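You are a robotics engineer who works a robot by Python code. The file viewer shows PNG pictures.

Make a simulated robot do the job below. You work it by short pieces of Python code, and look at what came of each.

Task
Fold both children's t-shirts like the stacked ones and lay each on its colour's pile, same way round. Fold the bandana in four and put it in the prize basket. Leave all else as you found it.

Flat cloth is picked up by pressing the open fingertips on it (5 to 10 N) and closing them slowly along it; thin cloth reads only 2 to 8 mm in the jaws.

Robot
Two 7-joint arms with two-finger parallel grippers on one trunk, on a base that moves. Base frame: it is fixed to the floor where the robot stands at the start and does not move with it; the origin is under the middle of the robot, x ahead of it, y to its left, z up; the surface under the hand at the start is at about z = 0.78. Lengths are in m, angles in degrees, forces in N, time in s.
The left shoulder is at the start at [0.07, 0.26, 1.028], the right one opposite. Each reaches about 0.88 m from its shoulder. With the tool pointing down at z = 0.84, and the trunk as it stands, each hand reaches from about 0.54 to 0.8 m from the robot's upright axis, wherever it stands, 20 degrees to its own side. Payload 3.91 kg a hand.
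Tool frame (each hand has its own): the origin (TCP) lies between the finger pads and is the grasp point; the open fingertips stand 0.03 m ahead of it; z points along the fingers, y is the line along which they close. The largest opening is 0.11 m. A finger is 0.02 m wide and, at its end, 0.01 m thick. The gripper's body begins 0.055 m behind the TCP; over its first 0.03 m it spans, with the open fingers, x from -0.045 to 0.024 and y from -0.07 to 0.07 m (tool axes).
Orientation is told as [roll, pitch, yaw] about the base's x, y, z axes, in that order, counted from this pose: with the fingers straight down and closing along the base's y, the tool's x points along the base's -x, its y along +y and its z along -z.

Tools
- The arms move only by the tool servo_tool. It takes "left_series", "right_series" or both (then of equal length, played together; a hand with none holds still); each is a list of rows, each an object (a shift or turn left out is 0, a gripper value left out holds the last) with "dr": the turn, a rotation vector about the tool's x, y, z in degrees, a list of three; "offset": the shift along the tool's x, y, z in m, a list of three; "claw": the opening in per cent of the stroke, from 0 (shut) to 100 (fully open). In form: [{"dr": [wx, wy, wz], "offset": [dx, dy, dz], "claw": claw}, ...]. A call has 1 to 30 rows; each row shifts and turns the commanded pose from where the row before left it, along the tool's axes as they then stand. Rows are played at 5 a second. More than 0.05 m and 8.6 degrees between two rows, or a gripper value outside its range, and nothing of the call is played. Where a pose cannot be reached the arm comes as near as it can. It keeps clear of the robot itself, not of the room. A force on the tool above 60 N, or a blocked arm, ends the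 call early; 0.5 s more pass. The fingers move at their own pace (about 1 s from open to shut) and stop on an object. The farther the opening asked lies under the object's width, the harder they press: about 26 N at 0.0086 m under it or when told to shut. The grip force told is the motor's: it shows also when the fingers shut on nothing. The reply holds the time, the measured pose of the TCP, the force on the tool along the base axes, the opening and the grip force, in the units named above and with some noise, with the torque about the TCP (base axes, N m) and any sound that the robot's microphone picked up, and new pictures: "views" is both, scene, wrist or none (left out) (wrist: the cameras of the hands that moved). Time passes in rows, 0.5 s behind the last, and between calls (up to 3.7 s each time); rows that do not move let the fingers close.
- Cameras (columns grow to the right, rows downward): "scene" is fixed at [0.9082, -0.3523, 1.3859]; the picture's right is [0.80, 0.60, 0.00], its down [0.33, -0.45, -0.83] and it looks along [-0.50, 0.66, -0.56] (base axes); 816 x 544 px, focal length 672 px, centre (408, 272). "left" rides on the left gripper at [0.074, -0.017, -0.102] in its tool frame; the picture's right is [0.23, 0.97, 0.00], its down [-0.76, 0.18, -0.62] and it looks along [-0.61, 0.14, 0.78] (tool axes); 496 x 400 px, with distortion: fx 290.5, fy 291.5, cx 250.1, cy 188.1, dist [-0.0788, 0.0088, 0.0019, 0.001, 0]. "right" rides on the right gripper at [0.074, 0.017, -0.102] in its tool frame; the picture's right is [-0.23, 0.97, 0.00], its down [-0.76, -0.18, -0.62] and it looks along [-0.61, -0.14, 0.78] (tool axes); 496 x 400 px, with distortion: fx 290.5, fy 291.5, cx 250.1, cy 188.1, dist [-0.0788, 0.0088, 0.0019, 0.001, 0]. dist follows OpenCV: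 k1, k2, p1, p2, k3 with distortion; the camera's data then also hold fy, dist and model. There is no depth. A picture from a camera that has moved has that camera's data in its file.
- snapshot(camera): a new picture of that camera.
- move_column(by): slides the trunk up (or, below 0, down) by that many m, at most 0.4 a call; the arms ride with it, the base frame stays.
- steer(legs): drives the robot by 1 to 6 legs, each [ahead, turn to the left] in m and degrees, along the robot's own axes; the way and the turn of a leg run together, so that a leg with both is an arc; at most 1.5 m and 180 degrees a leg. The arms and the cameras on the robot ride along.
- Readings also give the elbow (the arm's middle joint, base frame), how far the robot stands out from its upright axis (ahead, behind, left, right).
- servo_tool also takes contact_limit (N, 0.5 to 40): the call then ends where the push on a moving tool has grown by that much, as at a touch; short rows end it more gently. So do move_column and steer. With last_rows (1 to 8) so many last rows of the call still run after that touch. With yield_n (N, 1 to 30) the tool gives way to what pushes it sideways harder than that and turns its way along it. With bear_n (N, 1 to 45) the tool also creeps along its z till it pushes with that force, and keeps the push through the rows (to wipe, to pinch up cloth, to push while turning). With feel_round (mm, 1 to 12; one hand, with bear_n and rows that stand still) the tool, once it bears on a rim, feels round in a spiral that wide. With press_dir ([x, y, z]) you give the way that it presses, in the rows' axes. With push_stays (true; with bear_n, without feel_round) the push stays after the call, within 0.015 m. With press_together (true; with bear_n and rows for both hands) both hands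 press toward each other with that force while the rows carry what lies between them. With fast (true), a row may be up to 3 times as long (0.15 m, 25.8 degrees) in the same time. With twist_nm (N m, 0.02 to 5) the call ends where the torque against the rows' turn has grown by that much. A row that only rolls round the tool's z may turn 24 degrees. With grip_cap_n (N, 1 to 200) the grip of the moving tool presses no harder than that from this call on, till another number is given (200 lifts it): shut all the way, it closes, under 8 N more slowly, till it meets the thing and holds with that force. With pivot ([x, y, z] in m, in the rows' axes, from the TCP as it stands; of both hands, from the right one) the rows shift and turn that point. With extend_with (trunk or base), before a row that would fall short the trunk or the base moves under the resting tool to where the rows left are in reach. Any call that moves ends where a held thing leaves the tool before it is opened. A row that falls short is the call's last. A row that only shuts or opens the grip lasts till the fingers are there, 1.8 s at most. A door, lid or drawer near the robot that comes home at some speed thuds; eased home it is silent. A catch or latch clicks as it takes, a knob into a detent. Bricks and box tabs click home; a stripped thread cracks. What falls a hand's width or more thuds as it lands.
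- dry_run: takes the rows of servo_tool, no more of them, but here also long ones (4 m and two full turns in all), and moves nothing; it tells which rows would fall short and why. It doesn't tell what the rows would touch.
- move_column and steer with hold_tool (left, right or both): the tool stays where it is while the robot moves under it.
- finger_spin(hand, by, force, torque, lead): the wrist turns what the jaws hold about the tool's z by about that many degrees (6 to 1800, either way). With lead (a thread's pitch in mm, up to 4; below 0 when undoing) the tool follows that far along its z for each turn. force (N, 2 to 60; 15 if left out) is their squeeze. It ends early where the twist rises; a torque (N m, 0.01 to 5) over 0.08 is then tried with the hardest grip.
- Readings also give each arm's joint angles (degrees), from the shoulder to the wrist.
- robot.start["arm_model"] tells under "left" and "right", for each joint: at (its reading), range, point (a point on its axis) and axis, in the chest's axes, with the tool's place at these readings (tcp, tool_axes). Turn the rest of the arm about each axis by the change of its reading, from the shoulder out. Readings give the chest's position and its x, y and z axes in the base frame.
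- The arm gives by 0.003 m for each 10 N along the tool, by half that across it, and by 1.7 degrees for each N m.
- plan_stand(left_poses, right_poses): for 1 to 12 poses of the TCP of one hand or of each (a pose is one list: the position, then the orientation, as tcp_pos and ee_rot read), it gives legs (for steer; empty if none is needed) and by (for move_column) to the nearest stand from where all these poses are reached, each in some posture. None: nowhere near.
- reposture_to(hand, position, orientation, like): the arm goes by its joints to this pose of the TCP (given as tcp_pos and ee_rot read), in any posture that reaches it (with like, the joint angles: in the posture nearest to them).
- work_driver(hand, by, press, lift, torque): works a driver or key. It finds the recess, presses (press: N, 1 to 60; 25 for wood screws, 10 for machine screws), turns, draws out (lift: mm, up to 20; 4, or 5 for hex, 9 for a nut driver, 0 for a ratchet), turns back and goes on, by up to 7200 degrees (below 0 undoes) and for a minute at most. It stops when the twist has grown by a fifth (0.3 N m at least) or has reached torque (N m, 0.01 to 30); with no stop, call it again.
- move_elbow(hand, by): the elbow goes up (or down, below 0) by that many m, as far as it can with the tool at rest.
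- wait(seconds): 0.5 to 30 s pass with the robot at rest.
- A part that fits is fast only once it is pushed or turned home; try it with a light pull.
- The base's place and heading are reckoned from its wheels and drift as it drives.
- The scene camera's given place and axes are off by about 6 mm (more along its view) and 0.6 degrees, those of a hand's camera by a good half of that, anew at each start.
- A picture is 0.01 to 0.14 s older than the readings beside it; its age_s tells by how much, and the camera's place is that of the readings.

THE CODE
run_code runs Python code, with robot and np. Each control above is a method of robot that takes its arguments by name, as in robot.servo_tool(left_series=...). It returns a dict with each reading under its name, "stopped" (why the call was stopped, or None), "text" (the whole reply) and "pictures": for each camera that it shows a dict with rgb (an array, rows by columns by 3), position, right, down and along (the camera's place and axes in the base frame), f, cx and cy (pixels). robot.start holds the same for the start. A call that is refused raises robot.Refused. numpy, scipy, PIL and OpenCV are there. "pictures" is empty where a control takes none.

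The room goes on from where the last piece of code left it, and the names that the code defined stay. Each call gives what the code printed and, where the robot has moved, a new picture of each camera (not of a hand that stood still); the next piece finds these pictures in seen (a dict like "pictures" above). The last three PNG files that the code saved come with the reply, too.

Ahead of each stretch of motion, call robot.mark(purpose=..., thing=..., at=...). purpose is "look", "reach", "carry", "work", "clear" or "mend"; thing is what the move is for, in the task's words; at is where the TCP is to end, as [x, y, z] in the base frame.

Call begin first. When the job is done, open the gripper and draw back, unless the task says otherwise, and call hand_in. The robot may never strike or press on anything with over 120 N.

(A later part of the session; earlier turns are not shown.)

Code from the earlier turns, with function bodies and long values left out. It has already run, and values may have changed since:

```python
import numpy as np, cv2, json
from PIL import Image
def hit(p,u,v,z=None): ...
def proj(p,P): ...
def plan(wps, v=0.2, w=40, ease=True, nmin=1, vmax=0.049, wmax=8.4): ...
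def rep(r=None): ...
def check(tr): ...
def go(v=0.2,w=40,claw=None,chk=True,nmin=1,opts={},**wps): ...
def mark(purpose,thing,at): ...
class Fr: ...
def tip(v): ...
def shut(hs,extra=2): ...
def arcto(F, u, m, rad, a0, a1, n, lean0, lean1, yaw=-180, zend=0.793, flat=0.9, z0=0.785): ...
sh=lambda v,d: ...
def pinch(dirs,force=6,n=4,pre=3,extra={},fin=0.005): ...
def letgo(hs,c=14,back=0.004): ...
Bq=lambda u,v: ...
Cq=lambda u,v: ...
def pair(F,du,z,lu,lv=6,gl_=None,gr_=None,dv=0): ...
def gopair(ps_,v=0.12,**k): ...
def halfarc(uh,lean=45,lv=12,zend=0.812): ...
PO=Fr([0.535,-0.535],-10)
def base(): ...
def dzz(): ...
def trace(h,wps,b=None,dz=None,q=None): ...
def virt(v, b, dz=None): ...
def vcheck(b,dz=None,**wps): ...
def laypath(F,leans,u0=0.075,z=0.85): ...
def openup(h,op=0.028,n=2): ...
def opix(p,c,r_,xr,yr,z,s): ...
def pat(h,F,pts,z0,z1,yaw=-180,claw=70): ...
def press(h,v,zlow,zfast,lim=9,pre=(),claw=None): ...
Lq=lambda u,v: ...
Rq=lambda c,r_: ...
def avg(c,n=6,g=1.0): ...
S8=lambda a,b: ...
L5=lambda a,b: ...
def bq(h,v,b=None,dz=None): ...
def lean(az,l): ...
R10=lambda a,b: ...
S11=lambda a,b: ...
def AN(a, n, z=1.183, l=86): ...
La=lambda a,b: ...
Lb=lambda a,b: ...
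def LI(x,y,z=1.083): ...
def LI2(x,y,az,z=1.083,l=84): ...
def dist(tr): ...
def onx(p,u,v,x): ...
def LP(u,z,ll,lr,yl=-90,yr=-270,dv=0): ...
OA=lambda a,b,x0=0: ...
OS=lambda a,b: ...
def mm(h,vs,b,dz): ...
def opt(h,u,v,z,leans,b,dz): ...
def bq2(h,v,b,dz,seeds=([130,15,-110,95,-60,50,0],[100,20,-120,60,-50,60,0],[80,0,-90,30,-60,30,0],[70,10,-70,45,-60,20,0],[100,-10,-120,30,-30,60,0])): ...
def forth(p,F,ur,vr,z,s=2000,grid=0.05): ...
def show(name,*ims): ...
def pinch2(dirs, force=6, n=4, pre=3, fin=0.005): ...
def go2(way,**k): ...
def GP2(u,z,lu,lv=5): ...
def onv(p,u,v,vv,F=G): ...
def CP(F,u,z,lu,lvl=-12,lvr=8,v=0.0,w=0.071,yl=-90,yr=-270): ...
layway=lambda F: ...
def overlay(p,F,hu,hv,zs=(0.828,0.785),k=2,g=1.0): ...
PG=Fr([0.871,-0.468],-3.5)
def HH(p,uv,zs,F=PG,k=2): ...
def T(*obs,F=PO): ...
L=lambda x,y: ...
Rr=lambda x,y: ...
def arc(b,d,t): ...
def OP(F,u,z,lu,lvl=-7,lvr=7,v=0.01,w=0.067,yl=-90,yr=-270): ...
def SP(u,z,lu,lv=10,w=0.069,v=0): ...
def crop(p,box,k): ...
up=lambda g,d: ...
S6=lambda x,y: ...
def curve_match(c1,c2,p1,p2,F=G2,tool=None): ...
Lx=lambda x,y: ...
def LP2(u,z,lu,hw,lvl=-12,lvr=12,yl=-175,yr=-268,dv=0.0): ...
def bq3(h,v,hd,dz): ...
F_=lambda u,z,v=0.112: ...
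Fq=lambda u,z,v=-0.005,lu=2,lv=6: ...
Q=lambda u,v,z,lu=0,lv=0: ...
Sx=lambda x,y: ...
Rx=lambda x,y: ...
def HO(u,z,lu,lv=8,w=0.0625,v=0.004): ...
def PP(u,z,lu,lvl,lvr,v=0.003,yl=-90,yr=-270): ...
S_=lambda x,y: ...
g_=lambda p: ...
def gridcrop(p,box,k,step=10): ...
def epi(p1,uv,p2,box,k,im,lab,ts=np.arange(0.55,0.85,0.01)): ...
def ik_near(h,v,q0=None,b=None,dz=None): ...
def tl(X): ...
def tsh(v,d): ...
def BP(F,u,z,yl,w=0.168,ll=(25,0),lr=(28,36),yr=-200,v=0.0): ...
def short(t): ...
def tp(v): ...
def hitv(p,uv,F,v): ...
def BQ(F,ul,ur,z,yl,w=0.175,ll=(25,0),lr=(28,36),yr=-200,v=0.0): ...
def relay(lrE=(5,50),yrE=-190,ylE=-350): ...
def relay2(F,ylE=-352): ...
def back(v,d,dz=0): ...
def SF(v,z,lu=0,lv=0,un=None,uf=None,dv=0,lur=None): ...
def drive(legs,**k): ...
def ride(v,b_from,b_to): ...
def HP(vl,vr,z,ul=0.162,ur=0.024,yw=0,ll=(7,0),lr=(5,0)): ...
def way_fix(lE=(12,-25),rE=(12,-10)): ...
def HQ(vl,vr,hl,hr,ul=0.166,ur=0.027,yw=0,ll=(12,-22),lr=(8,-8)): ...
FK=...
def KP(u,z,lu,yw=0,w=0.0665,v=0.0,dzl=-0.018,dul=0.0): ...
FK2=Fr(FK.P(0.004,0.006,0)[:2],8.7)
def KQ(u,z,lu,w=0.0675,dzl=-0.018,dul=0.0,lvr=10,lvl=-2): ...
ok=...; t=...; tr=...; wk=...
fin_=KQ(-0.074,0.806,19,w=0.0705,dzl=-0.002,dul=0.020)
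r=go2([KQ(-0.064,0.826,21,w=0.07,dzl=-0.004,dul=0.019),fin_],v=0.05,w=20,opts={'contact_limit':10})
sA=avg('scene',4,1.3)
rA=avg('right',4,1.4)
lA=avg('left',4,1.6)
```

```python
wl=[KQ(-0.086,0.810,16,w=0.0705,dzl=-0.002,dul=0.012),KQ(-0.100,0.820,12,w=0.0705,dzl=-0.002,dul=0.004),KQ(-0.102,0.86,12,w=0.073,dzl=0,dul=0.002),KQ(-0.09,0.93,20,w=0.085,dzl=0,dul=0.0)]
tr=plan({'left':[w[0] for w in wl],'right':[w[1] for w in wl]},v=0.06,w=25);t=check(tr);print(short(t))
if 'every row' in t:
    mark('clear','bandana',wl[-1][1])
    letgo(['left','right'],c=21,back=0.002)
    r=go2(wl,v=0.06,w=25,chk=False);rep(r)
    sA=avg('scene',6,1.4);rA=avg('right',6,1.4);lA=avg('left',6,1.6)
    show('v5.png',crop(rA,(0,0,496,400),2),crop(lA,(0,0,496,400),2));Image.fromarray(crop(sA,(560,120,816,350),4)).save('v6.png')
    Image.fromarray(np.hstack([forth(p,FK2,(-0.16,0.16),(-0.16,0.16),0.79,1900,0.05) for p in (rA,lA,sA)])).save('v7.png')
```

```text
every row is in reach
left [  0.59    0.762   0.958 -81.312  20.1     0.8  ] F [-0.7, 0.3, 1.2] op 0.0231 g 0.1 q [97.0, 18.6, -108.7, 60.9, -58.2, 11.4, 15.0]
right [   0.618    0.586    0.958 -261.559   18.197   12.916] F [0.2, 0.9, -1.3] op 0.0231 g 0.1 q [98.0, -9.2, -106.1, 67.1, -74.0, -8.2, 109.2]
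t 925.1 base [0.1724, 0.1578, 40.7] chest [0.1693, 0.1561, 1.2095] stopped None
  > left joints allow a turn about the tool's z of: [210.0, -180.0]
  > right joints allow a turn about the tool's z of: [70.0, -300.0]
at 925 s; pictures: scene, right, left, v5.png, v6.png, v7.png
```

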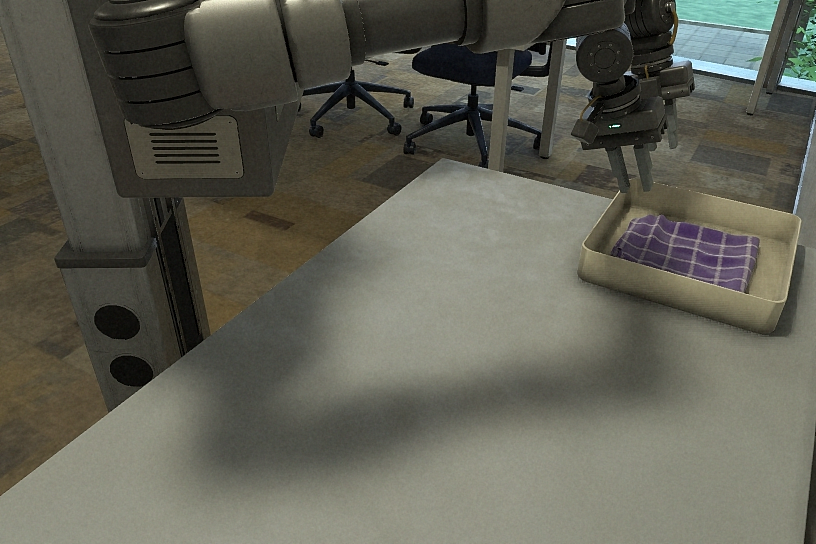

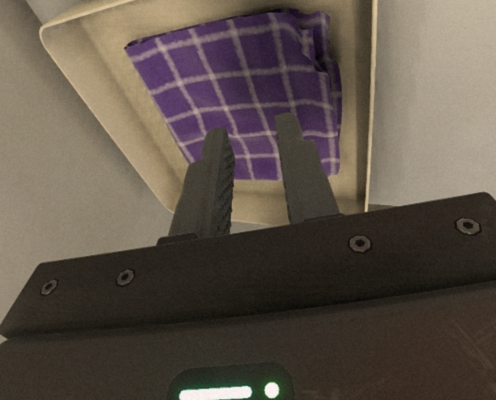

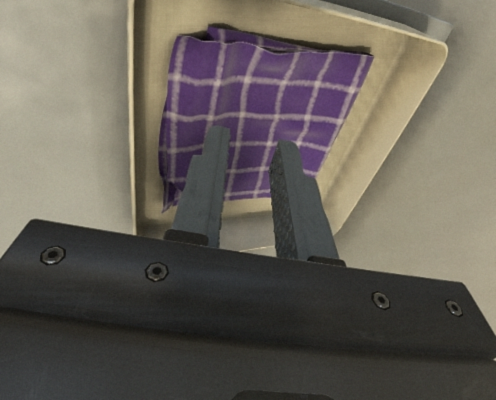

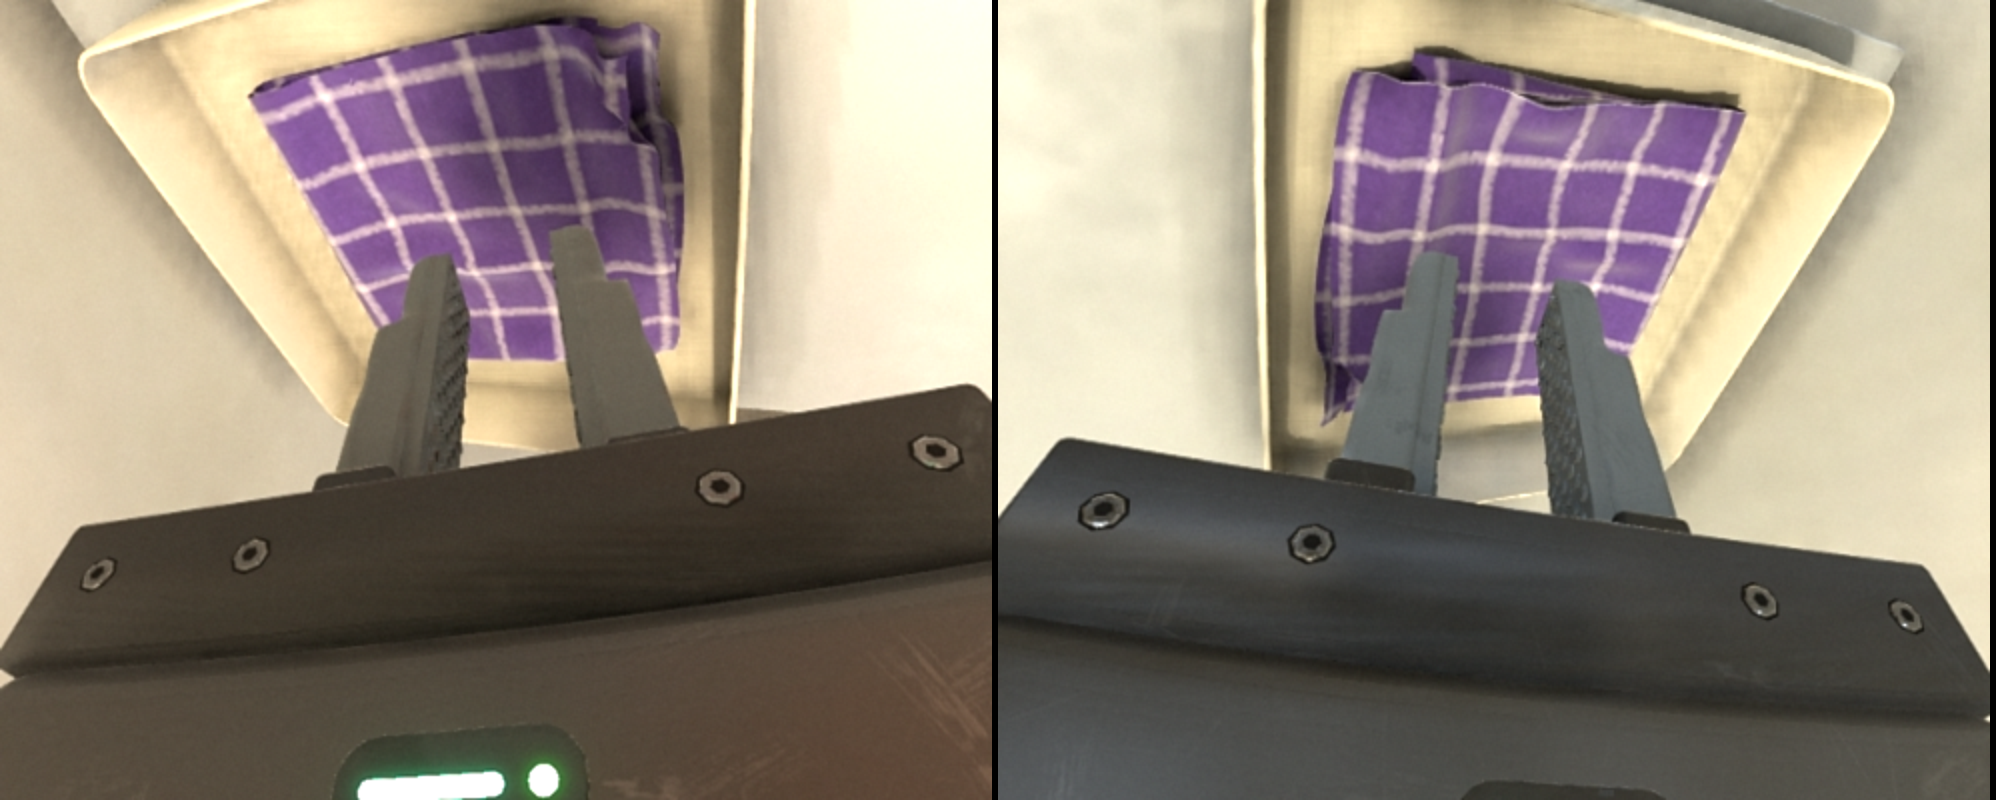

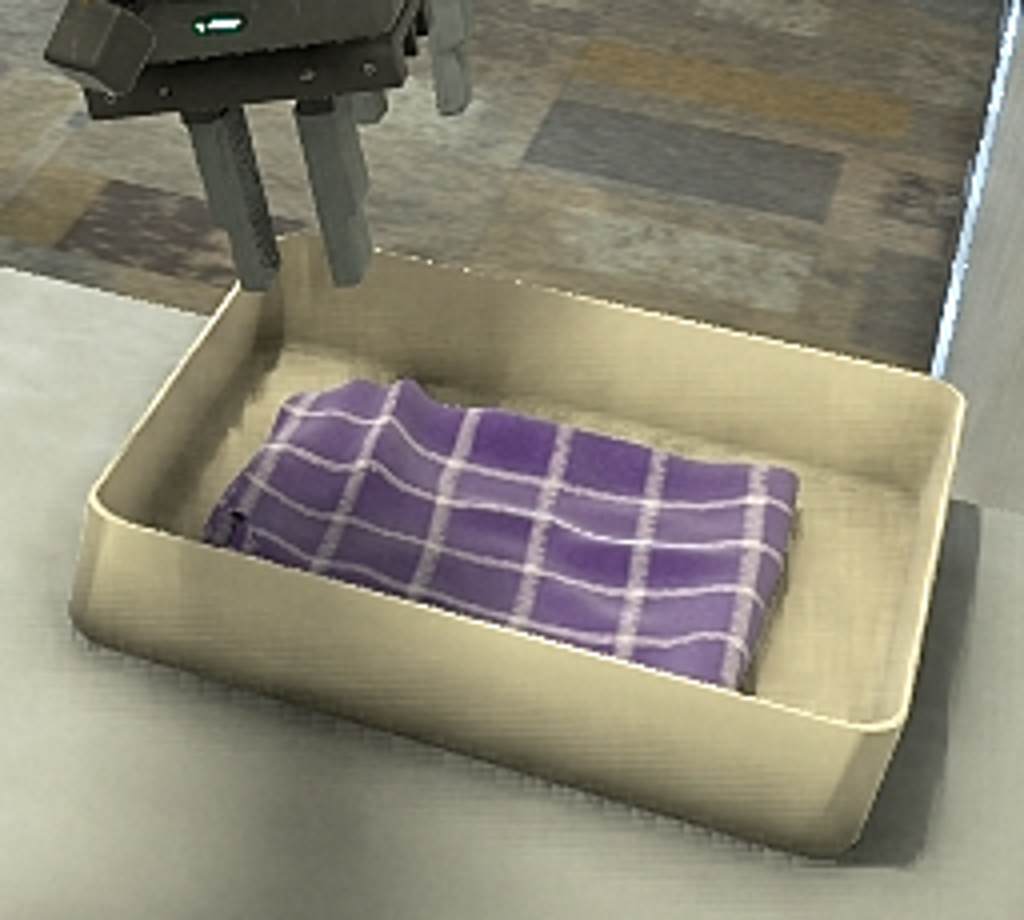

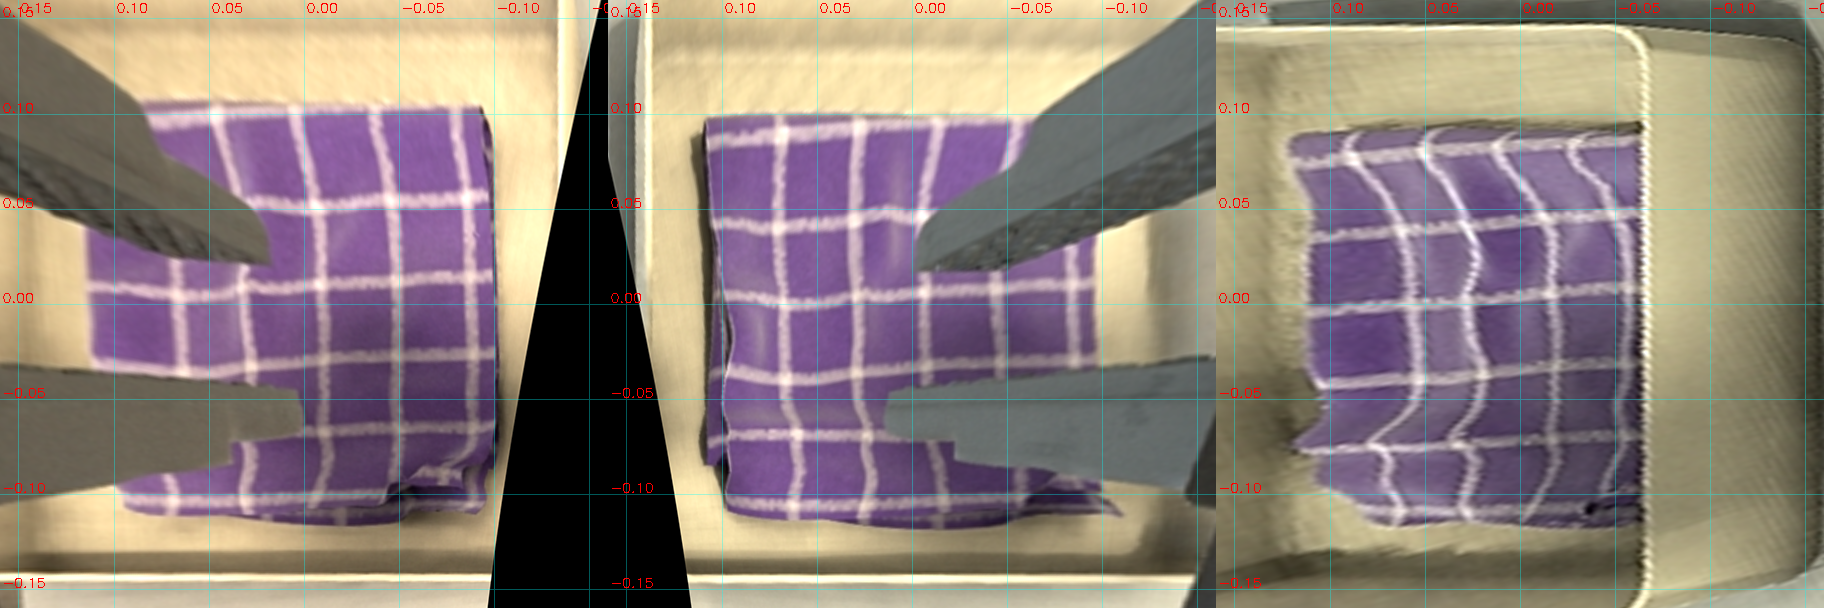

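```python
bc=base();FBs=Fr([bc[0],bc[1]],bc[2])
pl=tip(FBs.P(0.56,0.20,1.06,yaw=-115,lu=22,lv=-22));pr=tip(FBs.P(0.56,-0.18,1.06,yaw=-290,lu=25,lv=0))
bE=arc(bc,-0.155,-36)
mark('clear','bandana',ride(pr,bc,bE))
r=go(left=[pl],right=[pr],v=0.15,claw={'left':100,'right':100})
r=drive([[-0.155,-36]]);rep(r)
sA=avg('scene',4,1.2);rA=avg('right',6,1.2);lA=avg('left',8,1.4)
show('u1.png',crop(rA,(0,0,496,400),2),crop(lA,(0,0,496,400),2))
for nm,Fp in(('orange',PO),('green',PG)):
    X=np.r_[Fp.P(0,0,0)[:2],0.83];print(nm,proj(lA,X).round(),proj(rA,X).round())
```

```text
left [   0.563    0.347    1.084 -110.934   23.484  -20.287] F [-0.5, 1.1, 2.0] op 0.11 g 0.1 q [107.4, 46.1, -93.6, 115.1, -64.9, 1.2, 47.1]
right [   0.591   -0.043    1.087 -286.022   24.685    1.79 ] F [1.1, 0.5, -0.7] op 0.1097 g 0.0 q [121.1, 26.2, -110.3, 115.5, -71.8, -2.3, 108.2]
t 929.8 base [0.026, 0.0954, 4.2] chest [0.0284, 0.0977, 1.2102] stopped None
orange [225. 270.] [-10000. -10000.]
green [312. 221.] [-10000. -10000.]
at 930 s; pictures: scene, right, left, u1.png
```

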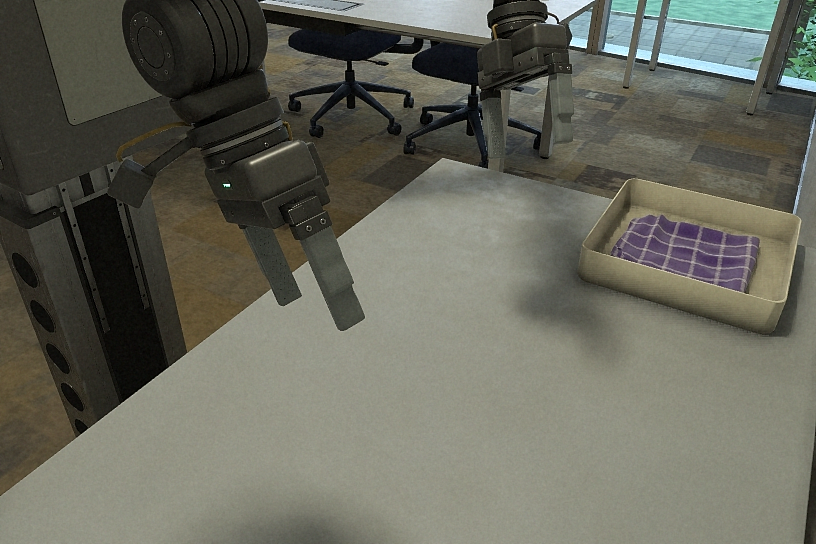

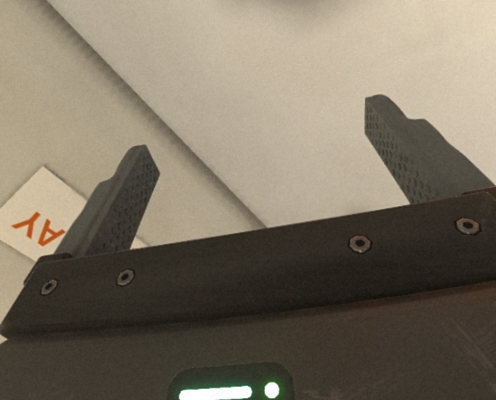

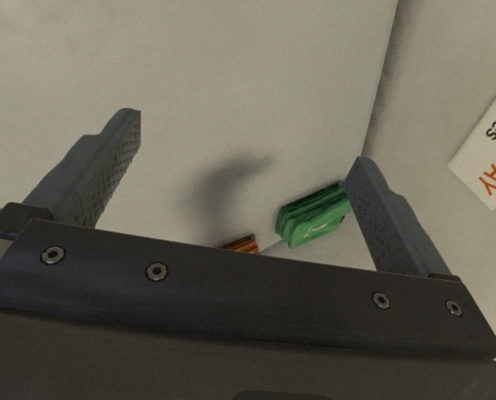

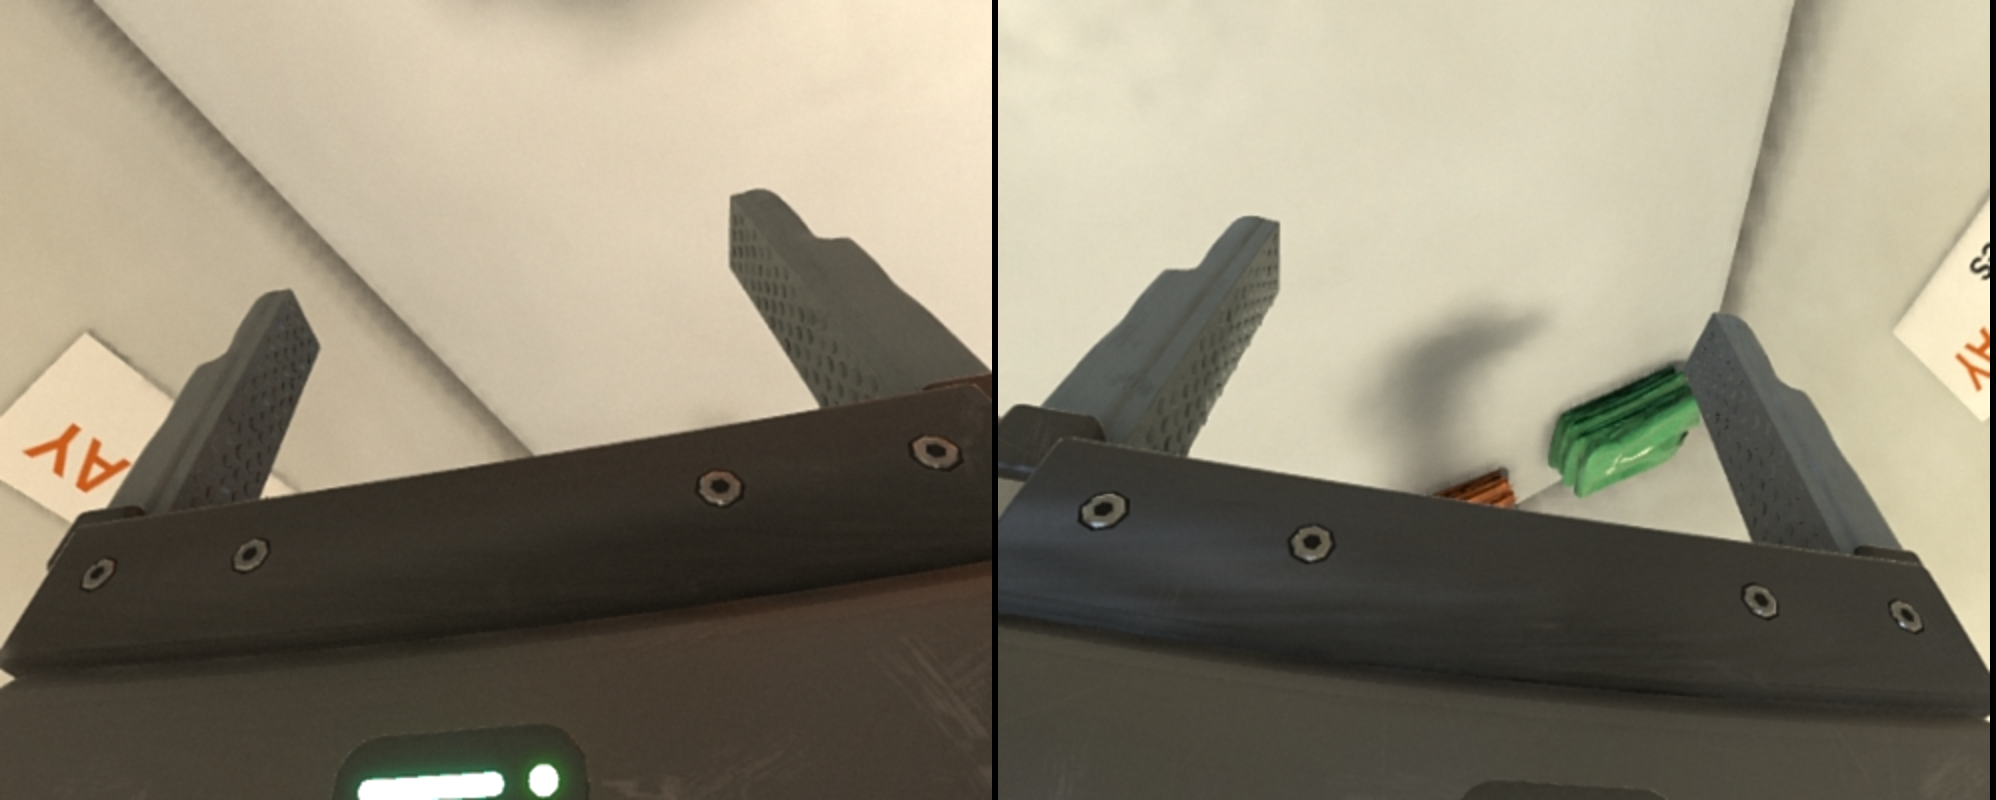

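Request:
hand_in()

```text
Handed in.
```

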